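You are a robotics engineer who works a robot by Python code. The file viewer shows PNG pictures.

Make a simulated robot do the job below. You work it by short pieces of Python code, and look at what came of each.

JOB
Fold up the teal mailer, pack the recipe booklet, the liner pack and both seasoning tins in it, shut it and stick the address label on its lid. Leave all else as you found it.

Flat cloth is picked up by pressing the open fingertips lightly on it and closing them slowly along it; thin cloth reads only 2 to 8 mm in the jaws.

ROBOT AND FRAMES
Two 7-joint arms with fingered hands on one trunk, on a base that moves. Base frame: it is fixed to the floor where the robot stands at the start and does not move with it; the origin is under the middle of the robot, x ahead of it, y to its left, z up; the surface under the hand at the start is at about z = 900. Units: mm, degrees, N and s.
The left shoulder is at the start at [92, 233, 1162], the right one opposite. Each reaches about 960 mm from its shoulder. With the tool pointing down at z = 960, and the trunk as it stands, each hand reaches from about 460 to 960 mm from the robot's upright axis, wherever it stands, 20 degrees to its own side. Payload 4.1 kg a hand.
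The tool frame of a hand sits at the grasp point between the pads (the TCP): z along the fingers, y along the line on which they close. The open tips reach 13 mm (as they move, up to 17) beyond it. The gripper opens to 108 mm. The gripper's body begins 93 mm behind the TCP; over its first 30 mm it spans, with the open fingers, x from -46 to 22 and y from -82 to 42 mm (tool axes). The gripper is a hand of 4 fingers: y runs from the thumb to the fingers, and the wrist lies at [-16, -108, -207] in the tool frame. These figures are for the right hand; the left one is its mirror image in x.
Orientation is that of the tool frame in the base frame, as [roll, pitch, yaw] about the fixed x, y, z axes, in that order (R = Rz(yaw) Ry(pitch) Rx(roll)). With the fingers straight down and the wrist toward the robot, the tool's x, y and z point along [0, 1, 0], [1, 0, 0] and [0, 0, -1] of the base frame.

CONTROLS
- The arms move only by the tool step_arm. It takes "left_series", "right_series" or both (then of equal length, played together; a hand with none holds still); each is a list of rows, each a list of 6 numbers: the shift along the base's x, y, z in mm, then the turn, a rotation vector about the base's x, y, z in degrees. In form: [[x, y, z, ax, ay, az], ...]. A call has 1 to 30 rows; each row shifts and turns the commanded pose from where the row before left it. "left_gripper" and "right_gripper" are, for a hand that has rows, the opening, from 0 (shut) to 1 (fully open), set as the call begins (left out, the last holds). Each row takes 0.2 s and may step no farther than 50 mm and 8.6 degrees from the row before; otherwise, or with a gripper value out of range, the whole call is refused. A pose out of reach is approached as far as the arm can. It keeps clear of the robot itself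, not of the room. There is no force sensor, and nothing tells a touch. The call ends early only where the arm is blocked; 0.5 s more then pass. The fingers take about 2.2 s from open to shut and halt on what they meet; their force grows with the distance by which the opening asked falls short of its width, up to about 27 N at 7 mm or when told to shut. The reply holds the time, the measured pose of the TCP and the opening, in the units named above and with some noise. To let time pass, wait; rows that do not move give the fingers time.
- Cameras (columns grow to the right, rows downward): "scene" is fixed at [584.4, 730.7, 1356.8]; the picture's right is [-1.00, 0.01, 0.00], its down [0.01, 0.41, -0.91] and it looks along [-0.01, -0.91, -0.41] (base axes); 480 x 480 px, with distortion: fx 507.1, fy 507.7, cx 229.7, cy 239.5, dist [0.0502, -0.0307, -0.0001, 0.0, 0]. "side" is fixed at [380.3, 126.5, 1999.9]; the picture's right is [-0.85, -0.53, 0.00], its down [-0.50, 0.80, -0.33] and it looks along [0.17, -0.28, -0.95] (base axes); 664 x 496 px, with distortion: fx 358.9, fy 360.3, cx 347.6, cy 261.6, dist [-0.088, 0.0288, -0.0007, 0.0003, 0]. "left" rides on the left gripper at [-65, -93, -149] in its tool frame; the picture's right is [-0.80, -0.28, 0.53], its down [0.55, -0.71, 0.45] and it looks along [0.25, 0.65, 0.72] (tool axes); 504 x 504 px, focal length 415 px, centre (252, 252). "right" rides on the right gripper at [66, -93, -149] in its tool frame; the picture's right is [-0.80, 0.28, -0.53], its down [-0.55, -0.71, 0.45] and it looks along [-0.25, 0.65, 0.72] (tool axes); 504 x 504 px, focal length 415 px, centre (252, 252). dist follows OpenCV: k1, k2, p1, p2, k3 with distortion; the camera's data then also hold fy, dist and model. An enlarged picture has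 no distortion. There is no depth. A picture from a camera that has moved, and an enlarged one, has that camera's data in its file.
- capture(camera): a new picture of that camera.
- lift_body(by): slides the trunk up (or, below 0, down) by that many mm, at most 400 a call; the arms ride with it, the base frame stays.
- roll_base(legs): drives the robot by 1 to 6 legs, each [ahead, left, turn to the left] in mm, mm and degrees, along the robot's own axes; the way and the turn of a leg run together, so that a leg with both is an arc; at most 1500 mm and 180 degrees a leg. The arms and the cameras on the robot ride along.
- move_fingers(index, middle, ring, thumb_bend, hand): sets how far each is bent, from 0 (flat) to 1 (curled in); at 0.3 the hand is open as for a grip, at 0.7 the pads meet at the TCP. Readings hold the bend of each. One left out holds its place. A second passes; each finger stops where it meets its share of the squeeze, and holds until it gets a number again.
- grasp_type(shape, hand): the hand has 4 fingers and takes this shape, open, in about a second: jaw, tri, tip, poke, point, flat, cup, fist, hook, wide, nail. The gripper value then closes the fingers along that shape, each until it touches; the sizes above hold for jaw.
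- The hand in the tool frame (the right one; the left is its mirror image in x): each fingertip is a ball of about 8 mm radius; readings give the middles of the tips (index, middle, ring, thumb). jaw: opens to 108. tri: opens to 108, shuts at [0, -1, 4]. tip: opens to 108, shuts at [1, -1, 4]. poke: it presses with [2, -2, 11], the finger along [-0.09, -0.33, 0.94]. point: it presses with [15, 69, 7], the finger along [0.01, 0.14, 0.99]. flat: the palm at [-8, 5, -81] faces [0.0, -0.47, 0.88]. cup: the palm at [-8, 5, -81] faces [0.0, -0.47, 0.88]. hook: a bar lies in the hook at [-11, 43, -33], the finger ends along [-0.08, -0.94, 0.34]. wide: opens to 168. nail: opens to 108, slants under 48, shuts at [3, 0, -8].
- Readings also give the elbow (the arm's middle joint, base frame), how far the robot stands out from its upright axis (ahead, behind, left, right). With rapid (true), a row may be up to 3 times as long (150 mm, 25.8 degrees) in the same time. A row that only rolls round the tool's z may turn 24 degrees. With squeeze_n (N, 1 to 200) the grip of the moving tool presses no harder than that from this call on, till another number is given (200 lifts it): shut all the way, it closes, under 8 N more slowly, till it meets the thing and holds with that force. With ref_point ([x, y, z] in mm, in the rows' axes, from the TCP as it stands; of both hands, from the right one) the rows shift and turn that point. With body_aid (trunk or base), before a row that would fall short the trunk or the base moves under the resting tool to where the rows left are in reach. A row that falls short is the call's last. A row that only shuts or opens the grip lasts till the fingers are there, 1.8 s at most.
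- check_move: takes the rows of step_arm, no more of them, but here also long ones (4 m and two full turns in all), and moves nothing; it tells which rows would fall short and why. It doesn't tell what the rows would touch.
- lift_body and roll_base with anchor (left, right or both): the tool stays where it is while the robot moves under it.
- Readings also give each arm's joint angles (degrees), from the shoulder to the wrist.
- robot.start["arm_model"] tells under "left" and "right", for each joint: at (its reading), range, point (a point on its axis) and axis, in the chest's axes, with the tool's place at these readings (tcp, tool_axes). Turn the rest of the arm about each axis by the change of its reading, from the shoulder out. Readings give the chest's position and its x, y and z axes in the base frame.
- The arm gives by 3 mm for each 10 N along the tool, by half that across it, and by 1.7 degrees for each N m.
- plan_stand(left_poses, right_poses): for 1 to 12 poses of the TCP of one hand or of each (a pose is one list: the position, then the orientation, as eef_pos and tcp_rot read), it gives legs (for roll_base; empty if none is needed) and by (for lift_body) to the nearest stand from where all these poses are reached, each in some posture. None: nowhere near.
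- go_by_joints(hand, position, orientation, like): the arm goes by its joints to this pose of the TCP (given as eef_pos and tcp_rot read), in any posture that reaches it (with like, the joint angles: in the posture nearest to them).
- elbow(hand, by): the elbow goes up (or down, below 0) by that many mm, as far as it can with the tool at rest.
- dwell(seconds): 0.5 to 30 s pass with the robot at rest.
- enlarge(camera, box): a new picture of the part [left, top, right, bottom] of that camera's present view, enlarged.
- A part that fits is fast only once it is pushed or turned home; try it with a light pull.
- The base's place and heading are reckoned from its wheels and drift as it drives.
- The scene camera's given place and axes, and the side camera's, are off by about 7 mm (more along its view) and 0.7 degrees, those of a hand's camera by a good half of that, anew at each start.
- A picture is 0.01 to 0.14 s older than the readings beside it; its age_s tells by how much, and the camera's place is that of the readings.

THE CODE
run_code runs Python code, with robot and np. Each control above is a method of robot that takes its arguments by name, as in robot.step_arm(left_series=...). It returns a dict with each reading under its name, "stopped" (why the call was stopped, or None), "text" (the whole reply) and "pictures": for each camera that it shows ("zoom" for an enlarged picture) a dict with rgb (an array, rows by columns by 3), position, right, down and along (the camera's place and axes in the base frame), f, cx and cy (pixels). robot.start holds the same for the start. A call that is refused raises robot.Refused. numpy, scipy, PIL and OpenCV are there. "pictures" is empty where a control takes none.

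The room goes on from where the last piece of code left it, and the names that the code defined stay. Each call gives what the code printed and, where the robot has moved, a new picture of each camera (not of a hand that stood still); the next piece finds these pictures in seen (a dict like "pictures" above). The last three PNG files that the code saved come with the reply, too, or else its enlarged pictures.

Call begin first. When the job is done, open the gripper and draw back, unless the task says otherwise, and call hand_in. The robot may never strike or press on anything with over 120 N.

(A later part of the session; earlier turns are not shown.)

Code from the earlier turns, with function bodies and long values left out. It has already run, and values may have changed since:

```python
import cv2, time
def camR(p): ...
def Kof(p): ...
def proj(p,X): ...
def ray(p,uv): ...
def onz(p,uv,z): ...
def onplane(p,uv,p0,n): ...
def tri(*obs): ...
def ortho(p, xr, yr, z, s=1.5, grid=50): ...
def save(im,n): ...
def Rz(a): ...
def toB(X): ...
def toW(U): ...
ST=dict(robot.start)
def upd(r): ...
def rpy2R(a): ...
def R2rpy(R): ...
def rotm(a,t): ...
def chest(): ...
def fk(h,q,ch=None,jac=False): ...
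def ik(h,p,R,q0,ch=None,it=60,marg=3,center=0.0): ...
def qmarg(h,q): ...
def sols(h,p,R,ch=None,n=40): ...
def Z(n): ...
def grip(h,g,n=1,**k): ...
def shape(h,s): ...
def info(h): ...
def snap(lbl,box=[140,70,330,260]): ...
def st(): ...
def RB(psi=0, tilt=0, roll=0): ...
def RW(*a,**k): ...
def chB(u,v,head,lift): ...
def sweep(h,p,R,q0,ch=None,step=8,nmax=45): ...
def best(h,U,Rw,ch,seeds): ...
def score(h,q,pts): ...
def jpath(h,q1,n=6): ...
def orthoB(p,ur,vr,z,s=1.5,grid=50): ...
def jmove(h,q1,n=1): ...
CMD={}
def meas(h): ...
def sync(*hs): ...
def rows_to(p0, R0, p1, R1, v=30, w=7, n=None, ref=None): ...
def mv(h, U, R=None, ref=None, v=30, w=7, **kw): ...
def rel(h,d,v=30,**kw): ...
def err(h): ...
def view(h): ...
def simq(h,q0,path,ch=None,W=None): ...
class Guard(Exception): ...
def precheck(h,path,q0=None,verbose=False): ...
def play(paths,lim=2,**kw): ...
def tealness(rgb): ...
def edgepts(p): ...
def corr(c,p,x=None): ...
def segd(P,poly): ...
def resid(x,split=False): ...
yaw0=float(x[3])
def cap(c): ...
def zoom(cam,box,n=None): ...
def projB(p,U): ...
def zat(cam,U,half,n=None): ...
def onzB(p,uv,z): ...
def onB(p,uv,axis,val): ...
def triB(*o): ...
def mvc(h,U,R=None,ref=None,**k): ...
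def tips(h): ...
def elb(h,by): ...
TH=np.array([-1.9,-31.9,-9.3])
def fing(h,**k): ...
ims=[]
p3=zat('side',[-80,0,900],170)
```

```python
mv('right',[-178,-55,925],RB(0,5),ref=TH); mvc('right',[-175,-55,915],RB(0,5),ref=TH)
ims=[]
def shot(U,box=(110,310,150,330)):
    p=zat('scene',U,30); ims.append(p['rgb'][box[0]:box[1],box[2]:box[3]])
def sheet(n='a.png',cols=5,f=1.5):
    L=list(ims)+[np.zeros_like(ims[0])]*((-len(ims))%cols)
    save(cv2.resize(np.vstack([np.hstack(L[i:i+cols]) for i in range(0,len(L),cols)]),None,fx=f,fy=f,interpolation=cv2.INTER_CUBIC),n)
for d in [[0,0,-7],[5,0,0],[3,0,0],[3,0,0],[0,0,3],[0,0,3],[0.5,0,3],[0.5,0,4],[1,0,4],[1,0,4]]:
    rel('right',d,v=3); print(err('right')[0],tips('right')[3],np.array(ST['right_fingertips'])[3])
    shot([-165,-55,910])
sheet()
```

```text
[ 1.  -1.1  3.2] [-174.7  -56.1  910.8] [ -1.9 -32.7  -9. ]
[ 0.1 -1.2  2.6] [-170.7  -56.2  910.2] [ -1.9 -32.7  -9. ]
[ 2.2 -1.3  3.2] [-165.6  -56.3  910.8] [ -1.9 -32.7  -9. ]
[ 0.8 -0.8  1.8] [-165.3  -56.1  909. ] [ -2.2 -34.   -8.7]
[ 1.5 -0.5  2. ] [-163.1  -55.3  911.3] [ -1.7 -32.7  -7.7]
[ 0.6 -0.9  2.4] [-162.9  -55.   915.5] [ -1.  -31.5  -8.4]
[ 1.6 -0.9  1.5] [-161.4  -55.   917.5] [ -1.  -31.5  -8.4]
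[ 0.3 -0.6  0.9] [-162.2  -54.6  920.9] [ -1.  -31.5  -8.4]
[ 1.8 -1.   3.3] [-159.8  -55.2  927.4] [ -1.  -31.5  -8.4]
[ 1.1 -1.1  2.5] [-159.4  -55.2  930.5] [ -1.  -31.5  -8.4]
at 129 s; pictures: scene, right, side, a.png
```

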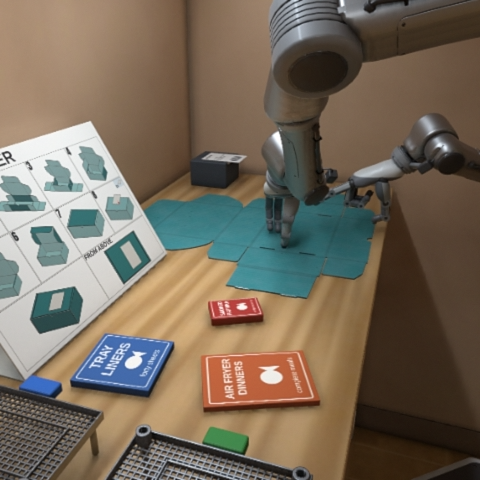

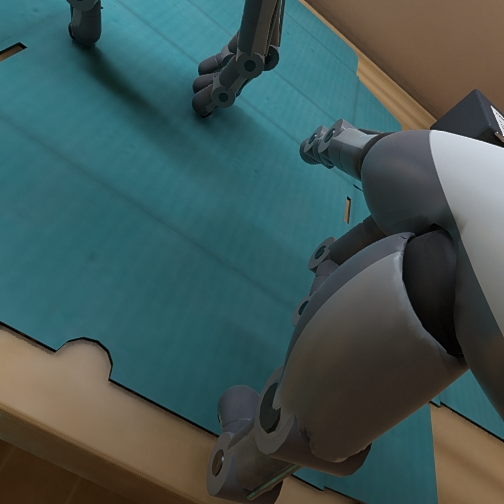

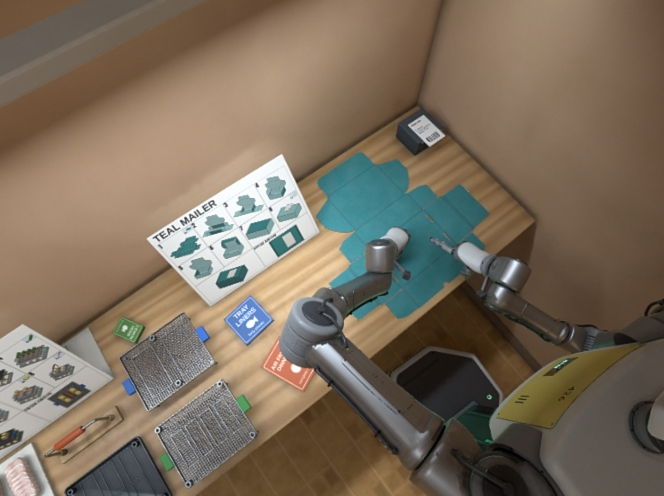

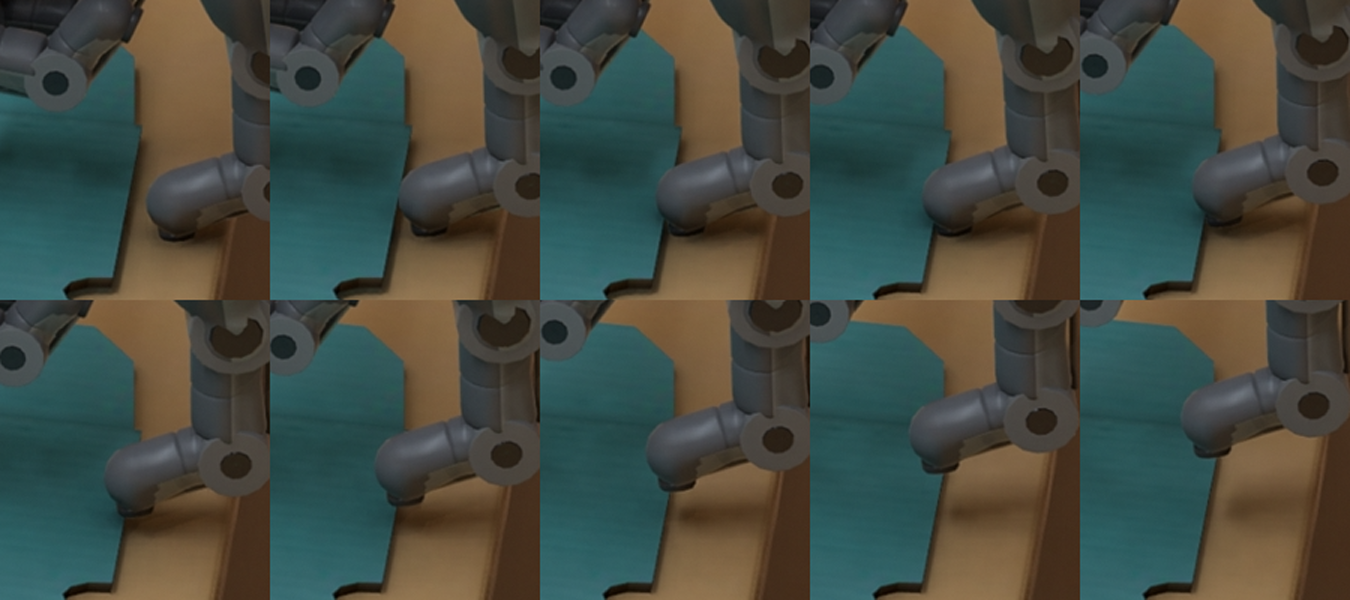

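```python
mv('right',[-215,-70,960],RB(0,20),ref=TH); fing('right',index=0,middle=0,ring=0); upd(robot.dwell(seconds=1.5)); info('right')
print(err('left'),tips('left'))
rel('left',[0,0,1.5]); rel('left',[-25,0,0],v=5); print(err('left'),tips('left'))
def top(ur=(-260,200),vr=(-320,320),s=1.6,n='a.png',z=903,grid=20):
    p=cap('side');c=projB(p,[[u,v,z] for u in ur for v in vr]);lo=c.min(0);hi=c.max(0)
    m=(lo+hi)/2;hh=max((hi-lo)[1],(hi-lo)[0]*.747)/2*0.85
    p=zoom('side',[max(0,m[0]-hh/.747),max(0,m[1]-hh),min(664,m[0]+hh/.747),min(496,m[1]+hh)])
    save(orthoB(p,ur,vr,z,s,grid),n);return p
top();
```

```text
right [219.3, -354.1, 966.0] [159.9, -0.2, 69.6] w 122.8 fingers [0.0, 0.24, 0.3, 0.39] [[11.9, 103.6, -27.2], [-10.9, 75.4, -8.6], [-32.0, 64.6, -14.0], [-1.0, -31.5, -8.4]]
(array([-0.3, -0.2,  4.4]), array([-0.1, -0.1, -0.1])) [[ 25.9  23.3 913. ]
 [ 42.7  27.7 912.4]
 [ 59.6  32.3 916.9]
 [  9.5 100.2 913.4]]
(array([4.2, 0.3, 1.3]), array([-0.1, -0.4, -0.2])) [[  5.6  21.3 911.3]
 [ 22.1  28.1 910.9]
 [ 39.   32.7 915.5]
 [-10.1  99.3 911.5]]
at 135 s; pictures: scene, right, left, side, a.png
```

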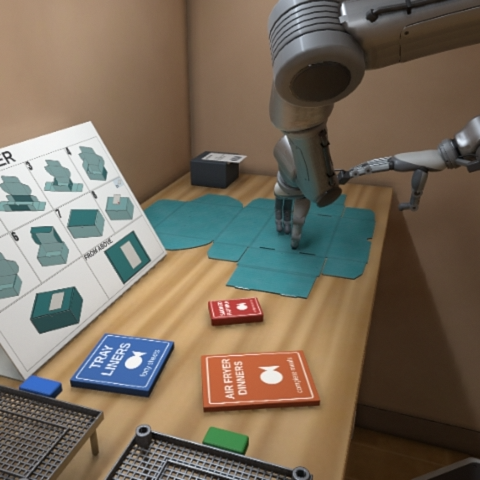

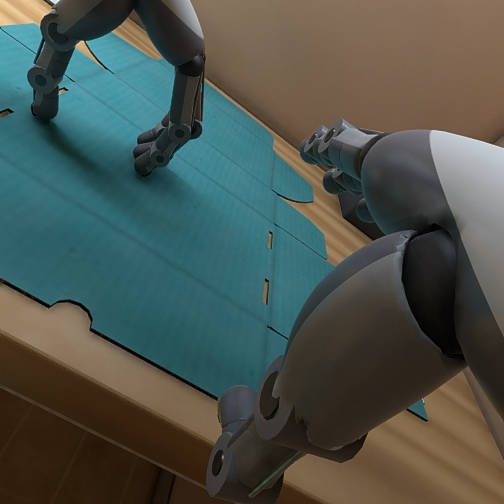

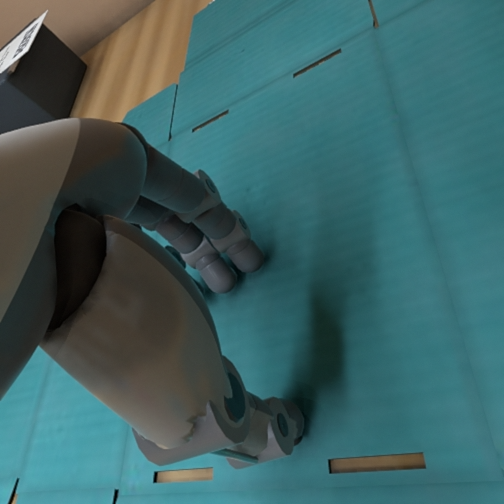

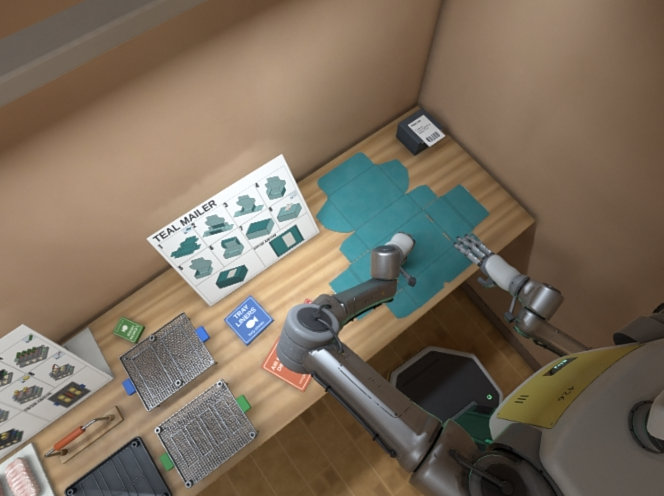

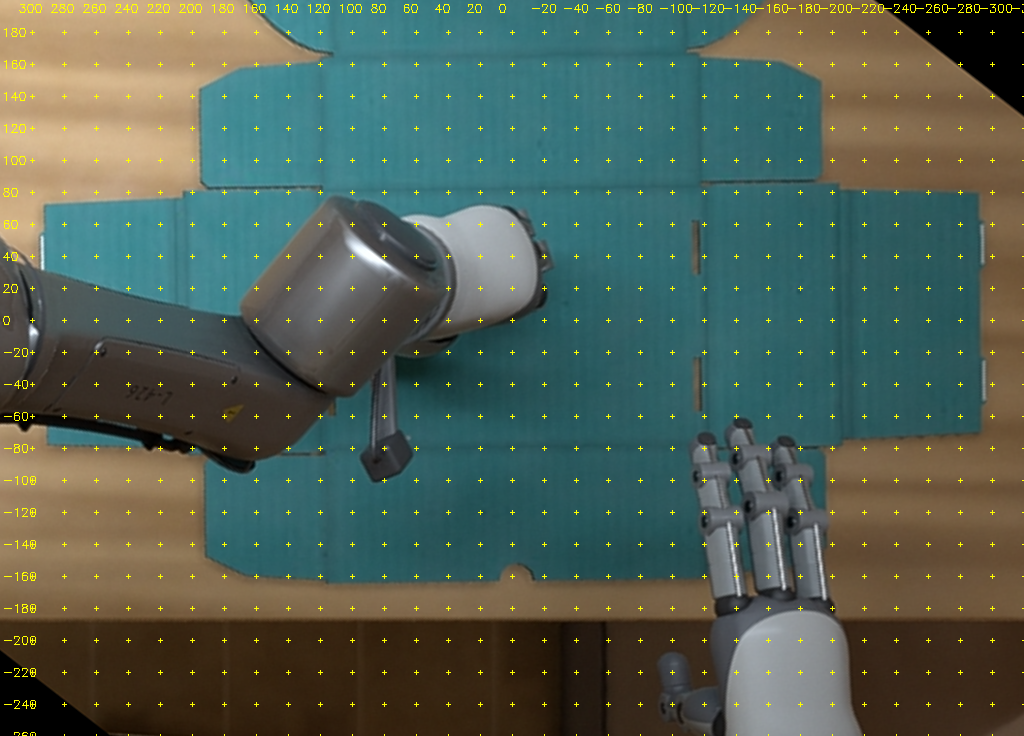

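```python
rel('left',[0,0,20]); grip('left',1.0); info('left')
mvc('left',[25,45,922],RB(-70,0))
def touch(h,dz=-1.0,over=3.5,nmax=25):
    # go down till the measured height lags the commanded one
    e0=err(h)[0][2]
    for k in range(nmax):
        rel(h,[0,0,dz])
        if err(h)[0][2]-e0>over: break
    return tips(h)
print(touch('left',-1.5,4.5),err('left'))
zat('right',tips('left')[0],60,'b.png')
rel('left',[-25,0,0],v=5); print(err('left'),tips('left'))
top();
```

```text
left [428.7, -292.6, 929.5] [179.8, 0.0, -0.4] w 103.9 jaw [0.3, 0.3, 0.3, 0.31] [[-8.9, 61.8, 3.2], [8.7, 61.1, 3.7], [28.0, 61.8, 0.8], [7.3, -60.8, 2.0]]
[[ 38.3 -17.4 912.2]
 [ 55.  -10.3 912.1]
 [ 72.8  -4.5 914.8]
 [ 10.4 103.1 912. ]] (array([-0.1, -1.4,  6.2]), array([-0.6, -0.5,  0.5]))
(array([ 2.1, -1.1,  5.3]), array([-0.6, -0.6,  0.7])) [[ 15.7 -17.1 911.4]
 [ 34.  -13.3 910.7]
 [ 50.1  -4.  914. ]
 [-12.6 103.3 911. ]]
at 146 s; pictures: scene, left, side, b.png, a.png
```

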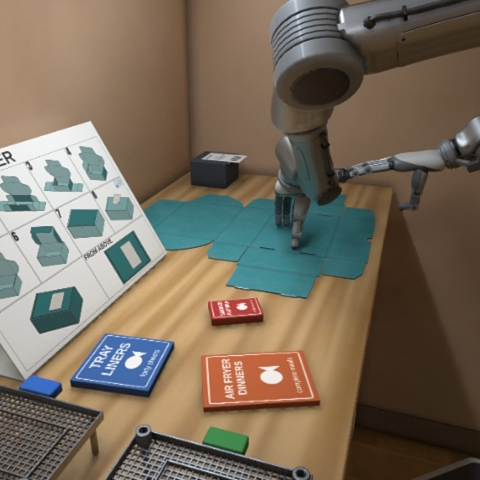

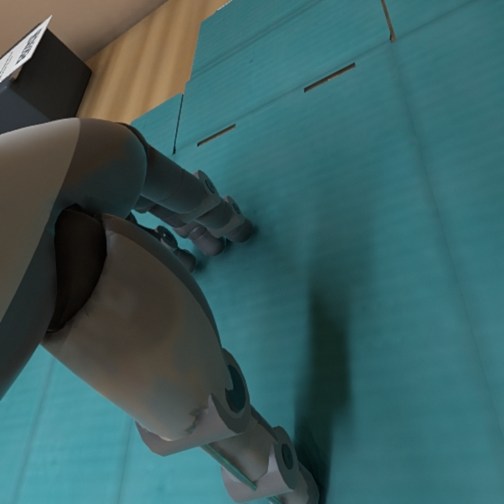

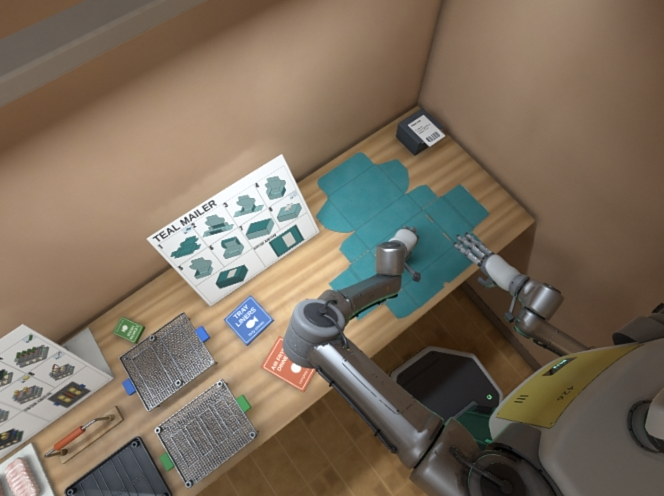

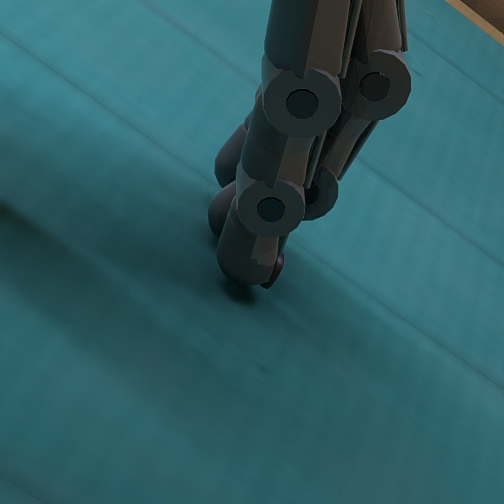

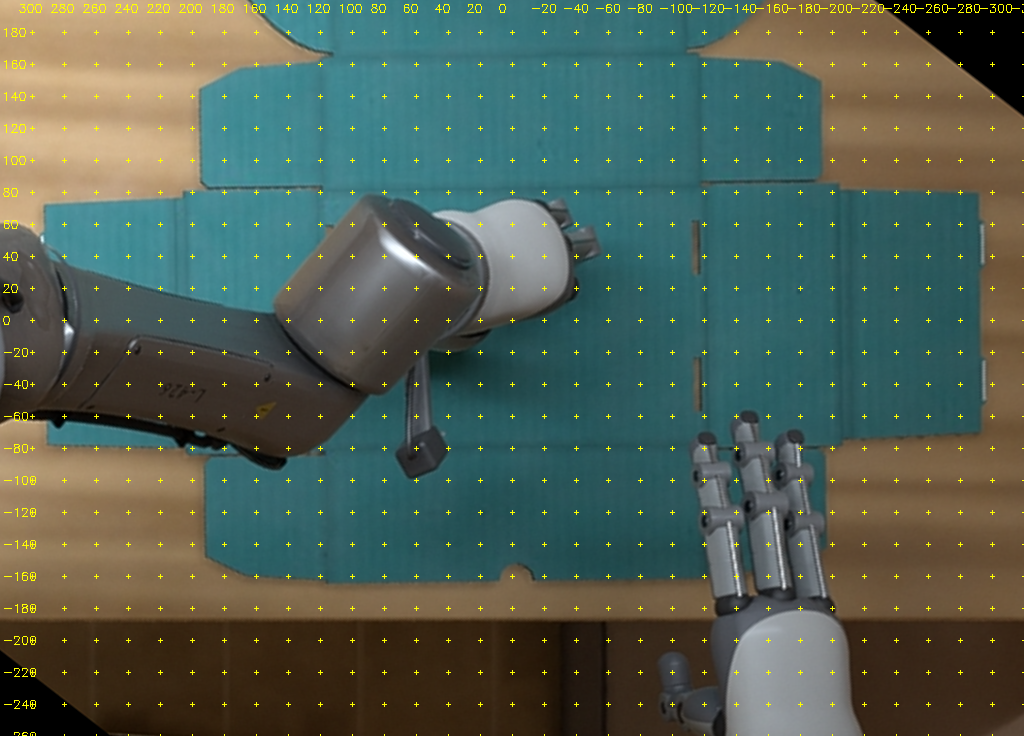

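```python
rel('left',[0,0,40]); shape('left','flat'); upd(robot.dwell(seconds=1)); info('left'); sync('left')
FL=np.array(ST['left_fingertips'])[1]
mvc('left',[30,0,918],RB(-70,0),ref=FL); print(tips('left'))
for k in range(4):
    rel('left',[0,0,-4]); print(err('left')[0],tips('left')[:,2])
zat('right',tips('left')[0],60,'b.png')
rel('left',[-25,0,0],v=5); print(err('left'),tips('left'))
top();
```

```text
left [430.8, -312.1, 950.7] [-179.8, 0.0, 0.2] w 0.0 flat [0.0, 0.0, 0.0, 0.3] [[-12.9, 103.8, -26.5], [10.4, 113.8, -21.0], [35.5, 105.0, -24.6], [-14.0, 53.7, -29.9]]
[[  4.7   3.  923.2]
 [ 30.    1.5 917.7]
 [ 50.6  18.3 921.2]
 [-13.   49.5 928. ]]
[ 2.7 -0.7  1.3] [920.8 915.3 918.8 925.6]
[ 2.  -1.   0.8] [916.3 910.8 914.3 921.1]
[2.  1.2 2.9] [914.8 909.7 912.8 919.4]
[0.8 0.5 3.5] [912.3 909.1 910.4 916.5]
(array([ 0.9, -1.6,  4.5]), array([-0.8, -0.3,  0.1])) [[-19.3   0.3 913.6]
 [  7.5  -2.1 909.1]
 [ 26.6  15.8 911.7]
 [-37.2  46.8 917.6]]
at 155 s; pictures: scene, left, side, b.png, a.png
```

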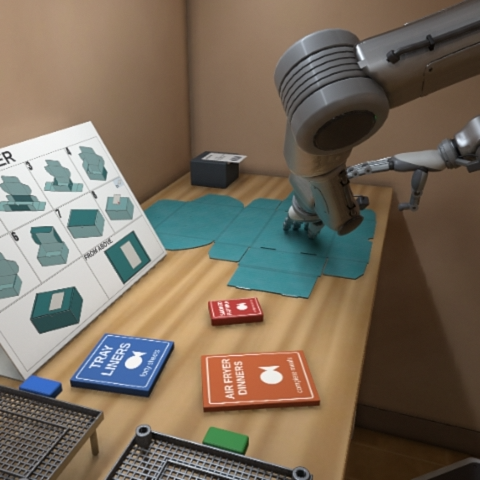

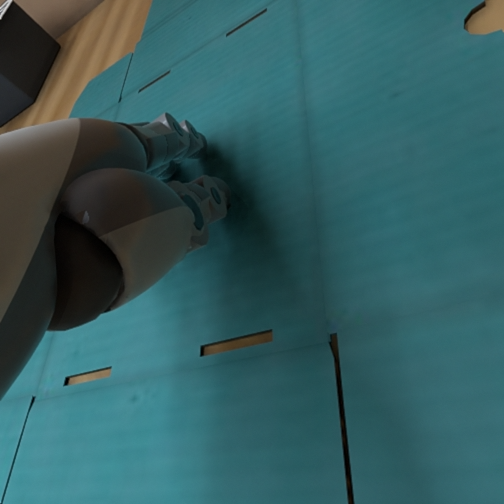

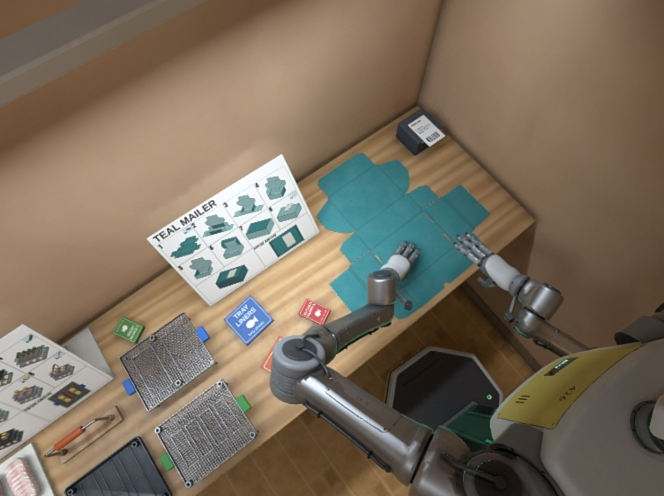

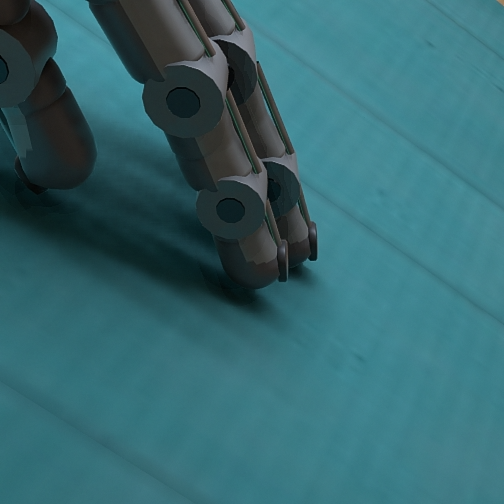

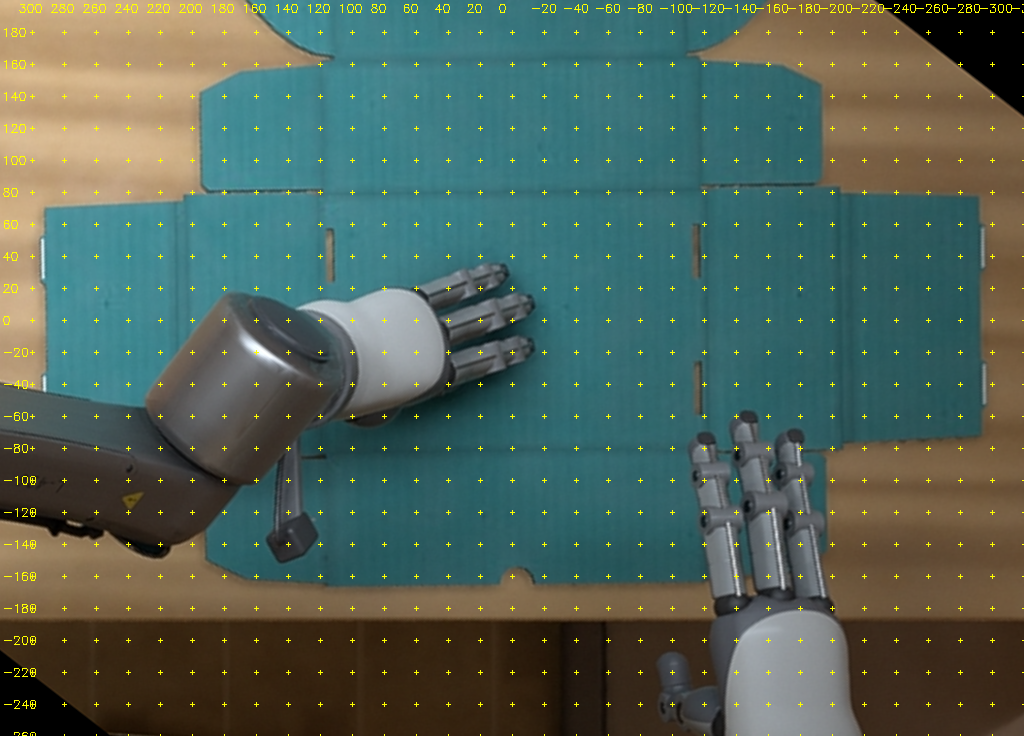

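```python
rel('left',[0,0,70]); mv('right',[-100,-120,1020],RB(0,10))
shape('left','point');shape('right','point');upd(robot.dwell(seconds=1.5));sync();info('left');info('right')
def tip(h,i): return np.array(ST[h+'_fingertips'][i],float)
def pre(h,U,R,ref=None):
    Rw=Rz(yaw0)@R;p=toW(U)-(0 if ref is None else Rw@np.asarray(ref,float)); return precheck(h,rows_to(*CMD[h],p,Rw,ref=ref),verbose=True)
st()
pre('right',[100,-245,930],RB(-15,-5),tip('right',0));pre('left',[100,245,930],RB(-20,-5),tip('left',0));
```

```text
left [409.5, -238.9, 951.5] [-180.0, 0.1, -0.4] w 0.0 point [0.27, 0.99, 1.0, 0.99] [[-14.4, 67.7, 0.0], [10.0, -7.9, -61.8], [26.6, -10.0, -67.8], [-11.3, 33.8, -29.9]]
right [276.5, -432.3, 1023.4] [169.9, 0.0, 69.7] w 103.8 point [0.27, 1.0, 1.0, 0.99] [[14.6, 68.4, -0.2], [-10.5, -8.1, -62.3], [-26.7, -9.9, -67.7], [12.2, 34.1, -29.0]]
left B [-42.7 105.2 951.5] [-180.0, 0.1, -0.4] q [74.3, 41.1, -113.1, 109.3, 19.4, -23.6, 64.7] elbB [-103.3  496.8 1345.8]
right B [-100.1 -122.3 1023.4] [169.9, 0.0, 69.7] q [-3.8, 20.8, -23.6, 136.9, -2.7, -81.5, 27.4] elbB [-521.  -229.9 1033.3]
t 161.4 stopped None robot [-67.9, -28.3, -24.3] chest [-65.6, -29.3, 1395.0] out [583.0, 289.0, 469.0, 438.0]
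right marg 11 err 0.0 vmin -249 elbclr 122 q [ 15.   22.6 -12.3  99.4  10.4 -80.   30.1] elb [-386.9 -249.1 1060.5]
left marg 33 err 0.0 vmin 201 elbclr 324 q [  63.2   55.1 -103.1  108.4   21.9  -44.5   88.2] elb [-160.2  593.6 1324.4]
at 161 s; pictures: scene, right, left, side
```

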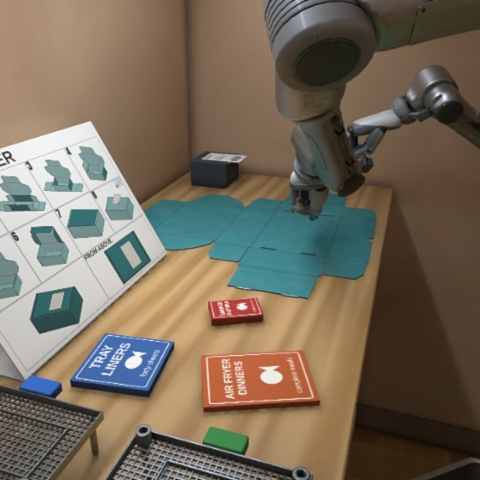

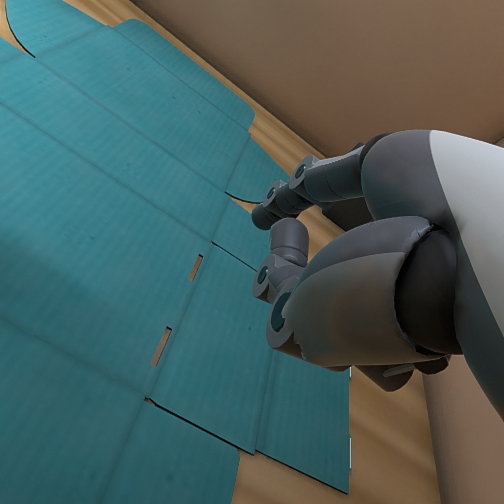

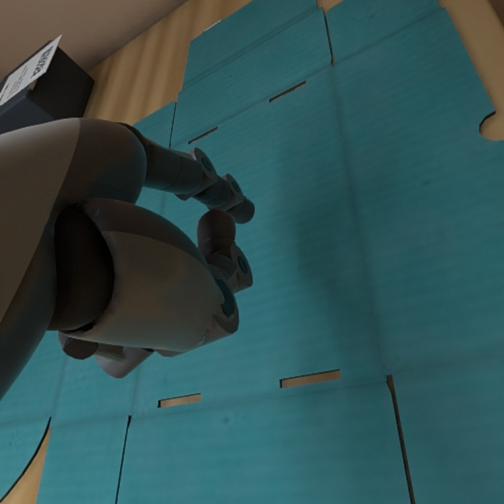

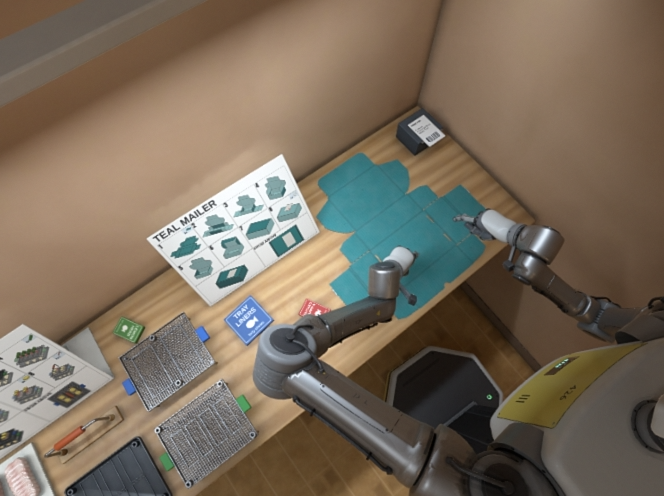

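```python
def both(dl,dr,v=30,**kw):
    P={}
    n=int(np.ceil(max(np.linalg.norm(dl),np.linalg.norm(dr),1e-6)/v))
    for h,d in(('left',dl),('right',dr)):
        p,R=CMD[h];P[h]=rows_to(p,R,p+Rz(yaw0)@np.array(d,float),R,n=n)
    return play(P,**kw)
mv('left',[95,245,960],RB(-20,-5),tip('left',0)); mv('right',[95,-245,960],RB(-15,-5),tip('right',0))
mvc('left',[95,245,914],RB(-20,-5),tip('left',0)); mvc('right',[97,-245,914],RB(-15,-5),tip('right',0))
for h in('left','right'): print(touch(h,-1.2,2.0)[0],err(h)[0])
both([-12,0,1],[-12,0,1],v=4); print(tips('left')[0],tips('right')[0])
both([-25,0,0],[-25,0,0],v=5); print(tips('left')[0],tips('right')[0],err('left')[0],err('right')[0])
top();
```

```text
[ 94.2 244.7 910.7] [-0.9 -0.4  3. ]
[  98.3 -246.3  907. ] [ 1.5 -1.1  1.2]
[ 81.2 244.7 910.3] [  85.7 -242.3  905.5]
[ 56.5 246.8 910. ] [  62.  -244.5  906.7] [-1.6  1.6  1.1] [ 2.1 -0.8 -0.4]
at 179 s; pictures: scene, right, left, side, a.png
```

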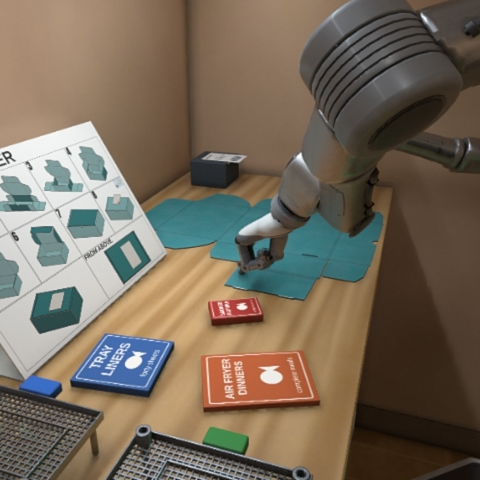

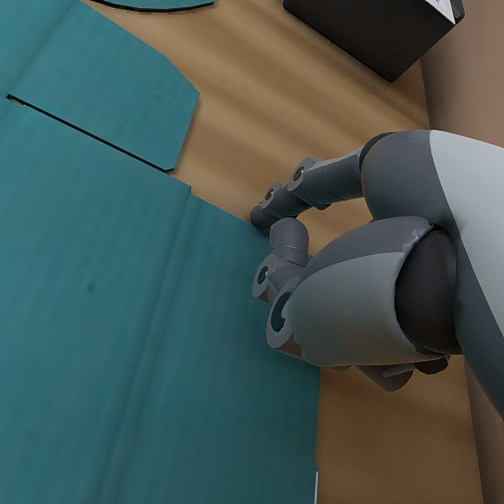

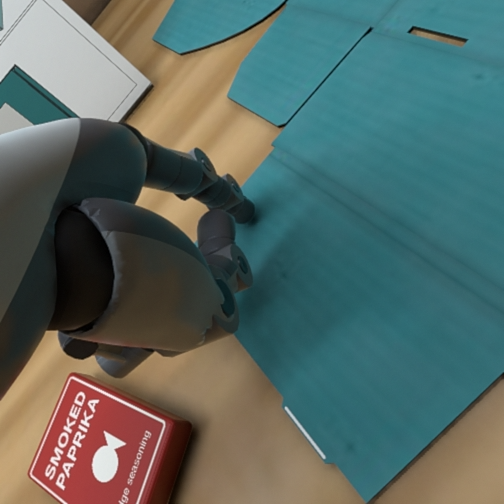

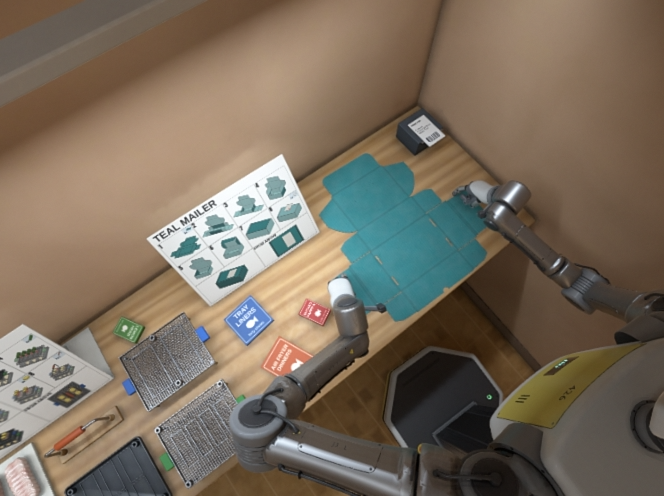

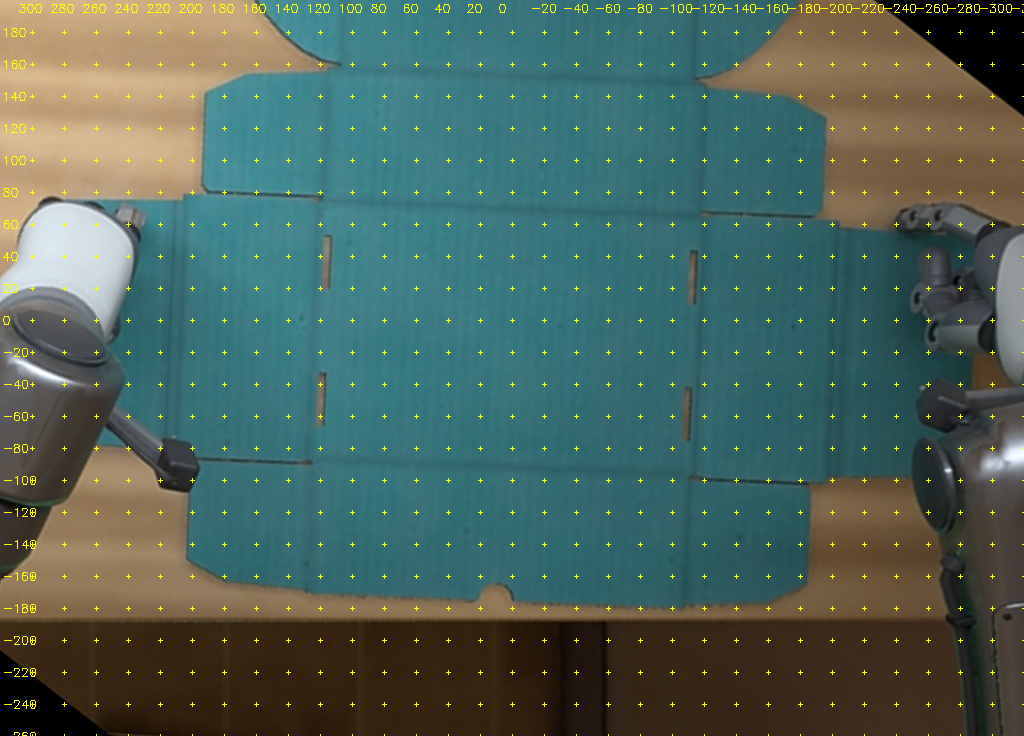

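```python
def tipto(h,i,U,R=None,v=10,it=2,tol=0.8,**k):
    # closed loop: bring fingertip i to U, correcting by the measured tip
    mv(h,U,R,tip(h,i),v=v,**k)
    for _ in range(it):
        d=np.array(U,float)-tips(h)[i]
        if np.linalg.norm(d)<tol: break
        rel(h,np.clip(d,-6,6),v=v,**k)
    return tips(h)[i]
rel('left',[0,0,10]); print(tipto('left',0,[90,245,915])); print(tipto('left',0,[90,245,906.5]),err('left')[0])
rel('left',[-28,0,0],v=5); print(tips('left')[0],tips('right')[0])
both([-36,0,0],[-36,0,0],v=5); print(tips('left')[0],tips('right')[0],err('left')[0],err('right')[0])
top();
```

```text
[ 89.9 245.4 914.5]
[ 89.8 244.6 908.5] [-1.8 -0.5  1.6]
[ 61.7 244.5 907.6] [  60.7 -243.9  907.3]
[ 28.2 246.7 908.4] [  24.6 -244.5  905.7] [0.6 1.5 1.7] [ 0.8 -0.8 -0.4]
at 187 s; pictures: scene, right, left, side, a.png
```

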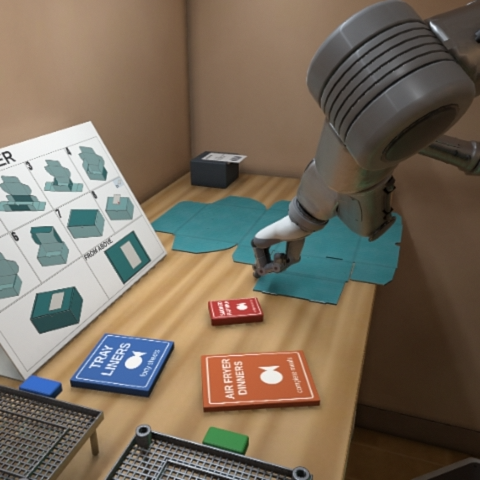

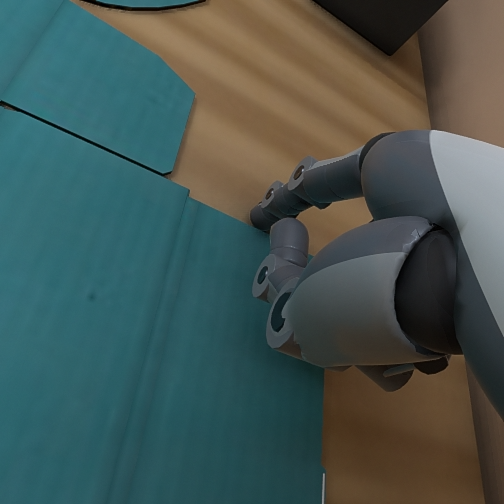

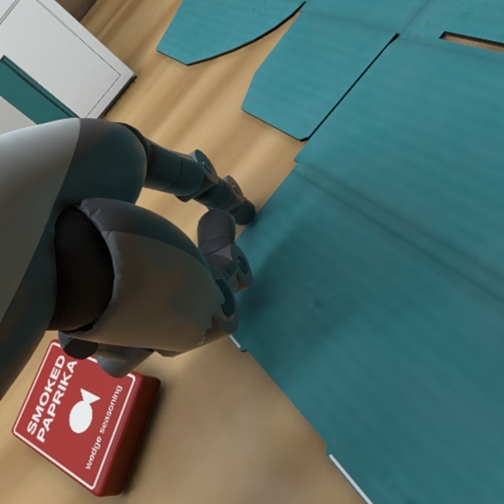

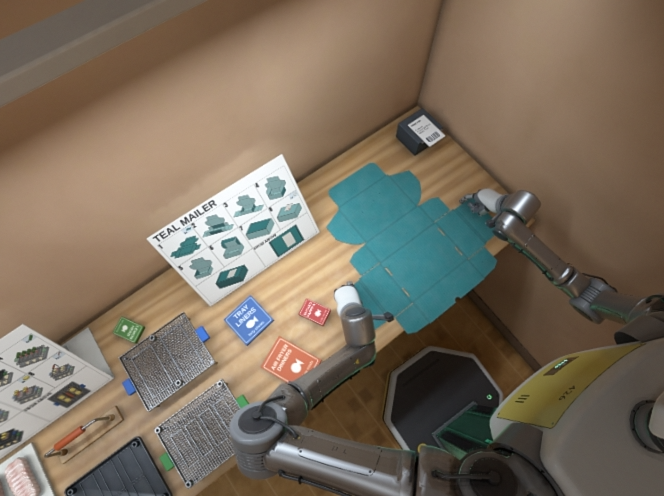

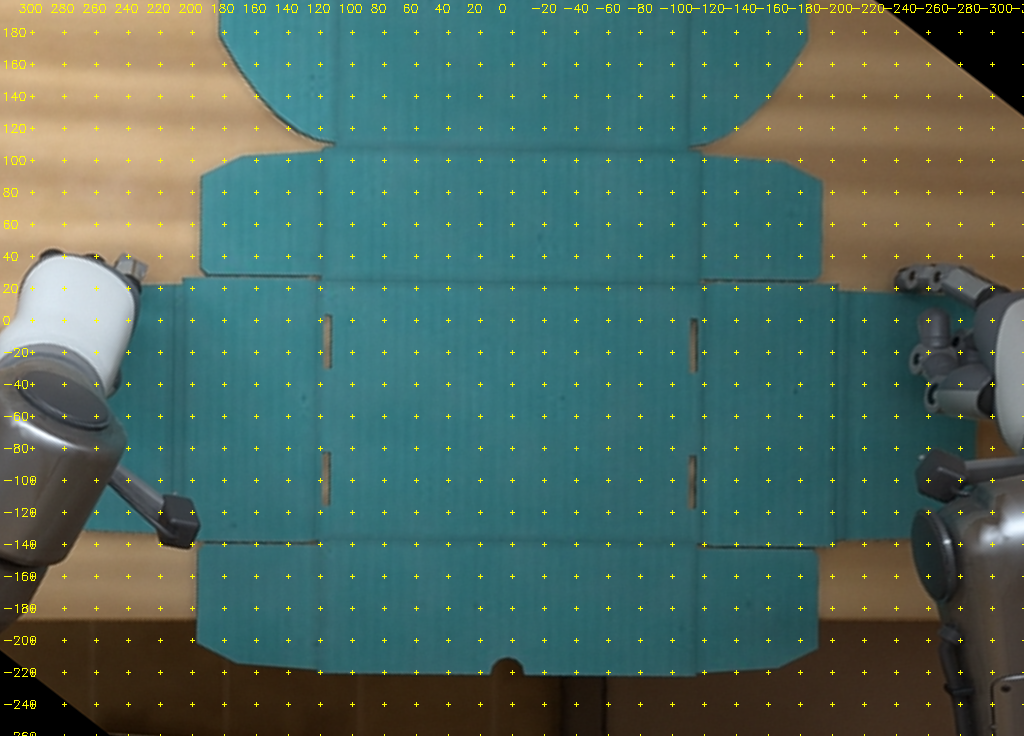

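```python
both([6,0,0],[6,0,0]); both([0,0,80],[0,30,80])
def post(h):
    shape(h,'nail'); grip(h,0.44); fing(h,index=0,middle=0,ring=0); upd(robot.dwell(seconds=3)); sync(h); info(h)
post('left');post('right')
mv('left',[0,330,1050],RB(-50,15),tip('left',3))
pre('right',[-245,-25,990],RB(0,35),tip('right',3))
mv('right',[-245,-25,990],RB(0,35),tip('right',3))
pre('right',[-245,-25,885],RB(0,35),tip('right',3)); st(); print(tips('right'))
```

```text
left [486.4, -80.8, 993.1] [-175.0, -0.1, 49.9] w 122.6 fingers [0.0, 0.1, 0.12, 0.32] [[-13.3, 103.5, -27.0], [11.4, 98.8, -11.3], [33.8, 90.4, -16.0], [1.3, -32.3, -8.5]]
right [302.1, -536.0, 990.0] [-175.1, 0.3, 54.9] w 122.3 fingers [0.01, 0.1, 0.12, 0.33] [[12.4, 102.8, -26.3], [-11.0, 99.0, -10.1], [-33.6, 90.9, -15.8], [-2.0, -31.1, -9.2]]
right marg 9 err 0.1 vmin -241 elbclr 193 q [-40.    7.9 -36.1 130.  -53.  -26.6  42.8] elb [-748.4  -98.9 1084.3]
right marg 13 err 0.1 vmin -111 elbclr 472 q [-44.4  -9.7 -16.8 108.9 -74.4   4.9  58.5] elb [-736.9   10.2 1094.2]
left B [  17.6  305.4 1050.4] [164.9, 0.3, 19.6] q [56.4, 74.8, -93.2, 116.4, -2.1, -12.2, 78.1] elbB [-249.8  684.5 1369. ]
right B [-215.2  -20.9 1000.6] [144.9, 0.1, 69.7] q [-38.4, 11.4, -37.8, 129.6, -57.9, -29.1, 49.9] elbB [-742.2 -124.  1081.7]
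t 208.0 stopped None robot [-67.9, -28.3, -24.3] chest [-67.5, -24.8, 1391.8] out [675.0, 289.0, 651.0, 346.0]
[[-146.3   -8.8 1081.6]
 [-134.5  -32.8 1083.4]
 [-144.6  -56.2 1082.6]
 [-245.9  -22.9  990.2]]
at 208 s; pictures: scene, right, left, side
```

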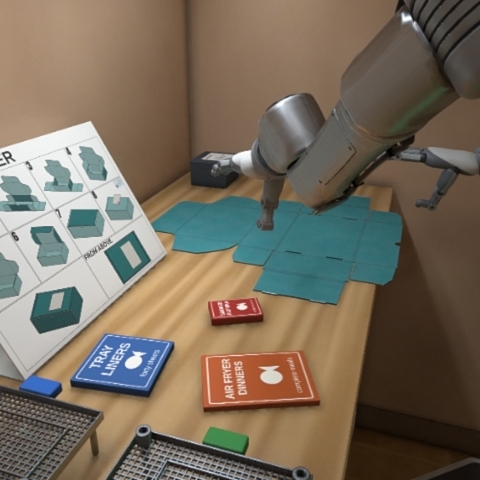

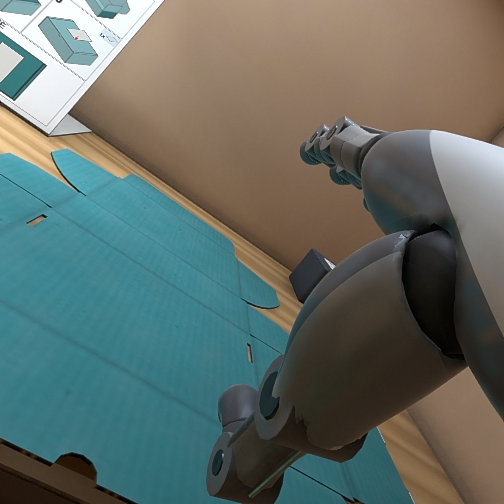

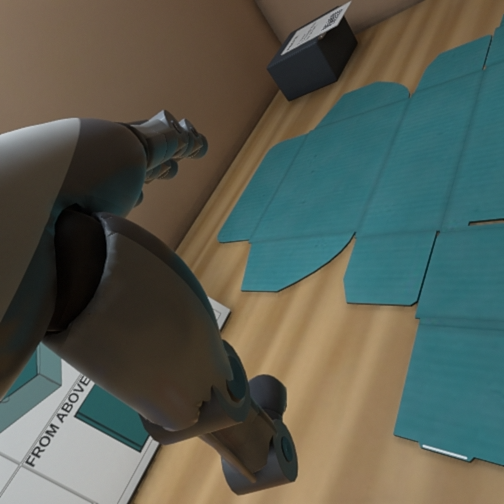

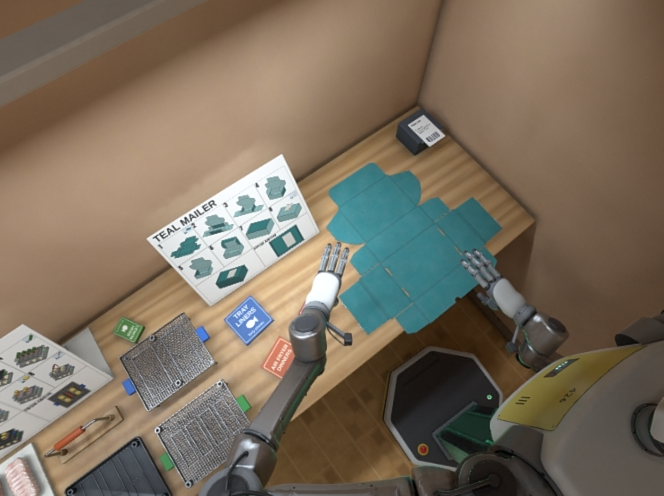

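```python
upd(robot.roll_base(legs=[[-80,0,0]],anchor='both')); sync(); st()
mv('right',[-245,-25,950],RB(0,30),tip('right',3))
print(tipto('right',3,[-245,-25,884],RB(0,30),v=20)); print(tipto('right',3,[-207,-25,884],v=10)); print(tips('right'))
mv('left',[0,430,1150],RB(-50,15),tip('left',3))
rel('right',[0,0,20],v=5); rel('right',[0,0,15],v=5); print(tips('right')[3],err('right'))
zat('scene',[30,0,920],300,'a.png');
```

```text
left B [  17.   305.6 1048.8] [164.9, 0.3, 19.6] q [64.5, 68.2, -97.8, 102.9, 5.7, -4.9, 76.0] elbB [-288.7  656.9 1376.3]
right B [-219.   -20.7 1000.2] [145.0, 0.0, 69.7] q [-23.6, 12.0, -36.8, 125.9, -46.9, -38.5, 45.6] elbB [-734.3 -145.  1040.4]
t 210.5 stopped None robot [-147.9, 10.2, -24.5] chest [-141.8, 7.7, 1393.7] out [755.0, 289.0, 620.0, 365.0]
[-245.7  -26.1  883.9]
[-205.5  -25.   882.2]
[[ -98.3  -10.8  964.6]
 [ -86.4  -34.8  965.3]
 [ -96.5  -58.2  965.3]
 [-205.5  -25.   882.2]]
[-207.6  -22.7  916.4] (array([ 0.6, -0.5, -0.7]), array([ 0.1, -0.1,  0.2]))
at 221 s; pictures: scene, right, left, side, a.png
```

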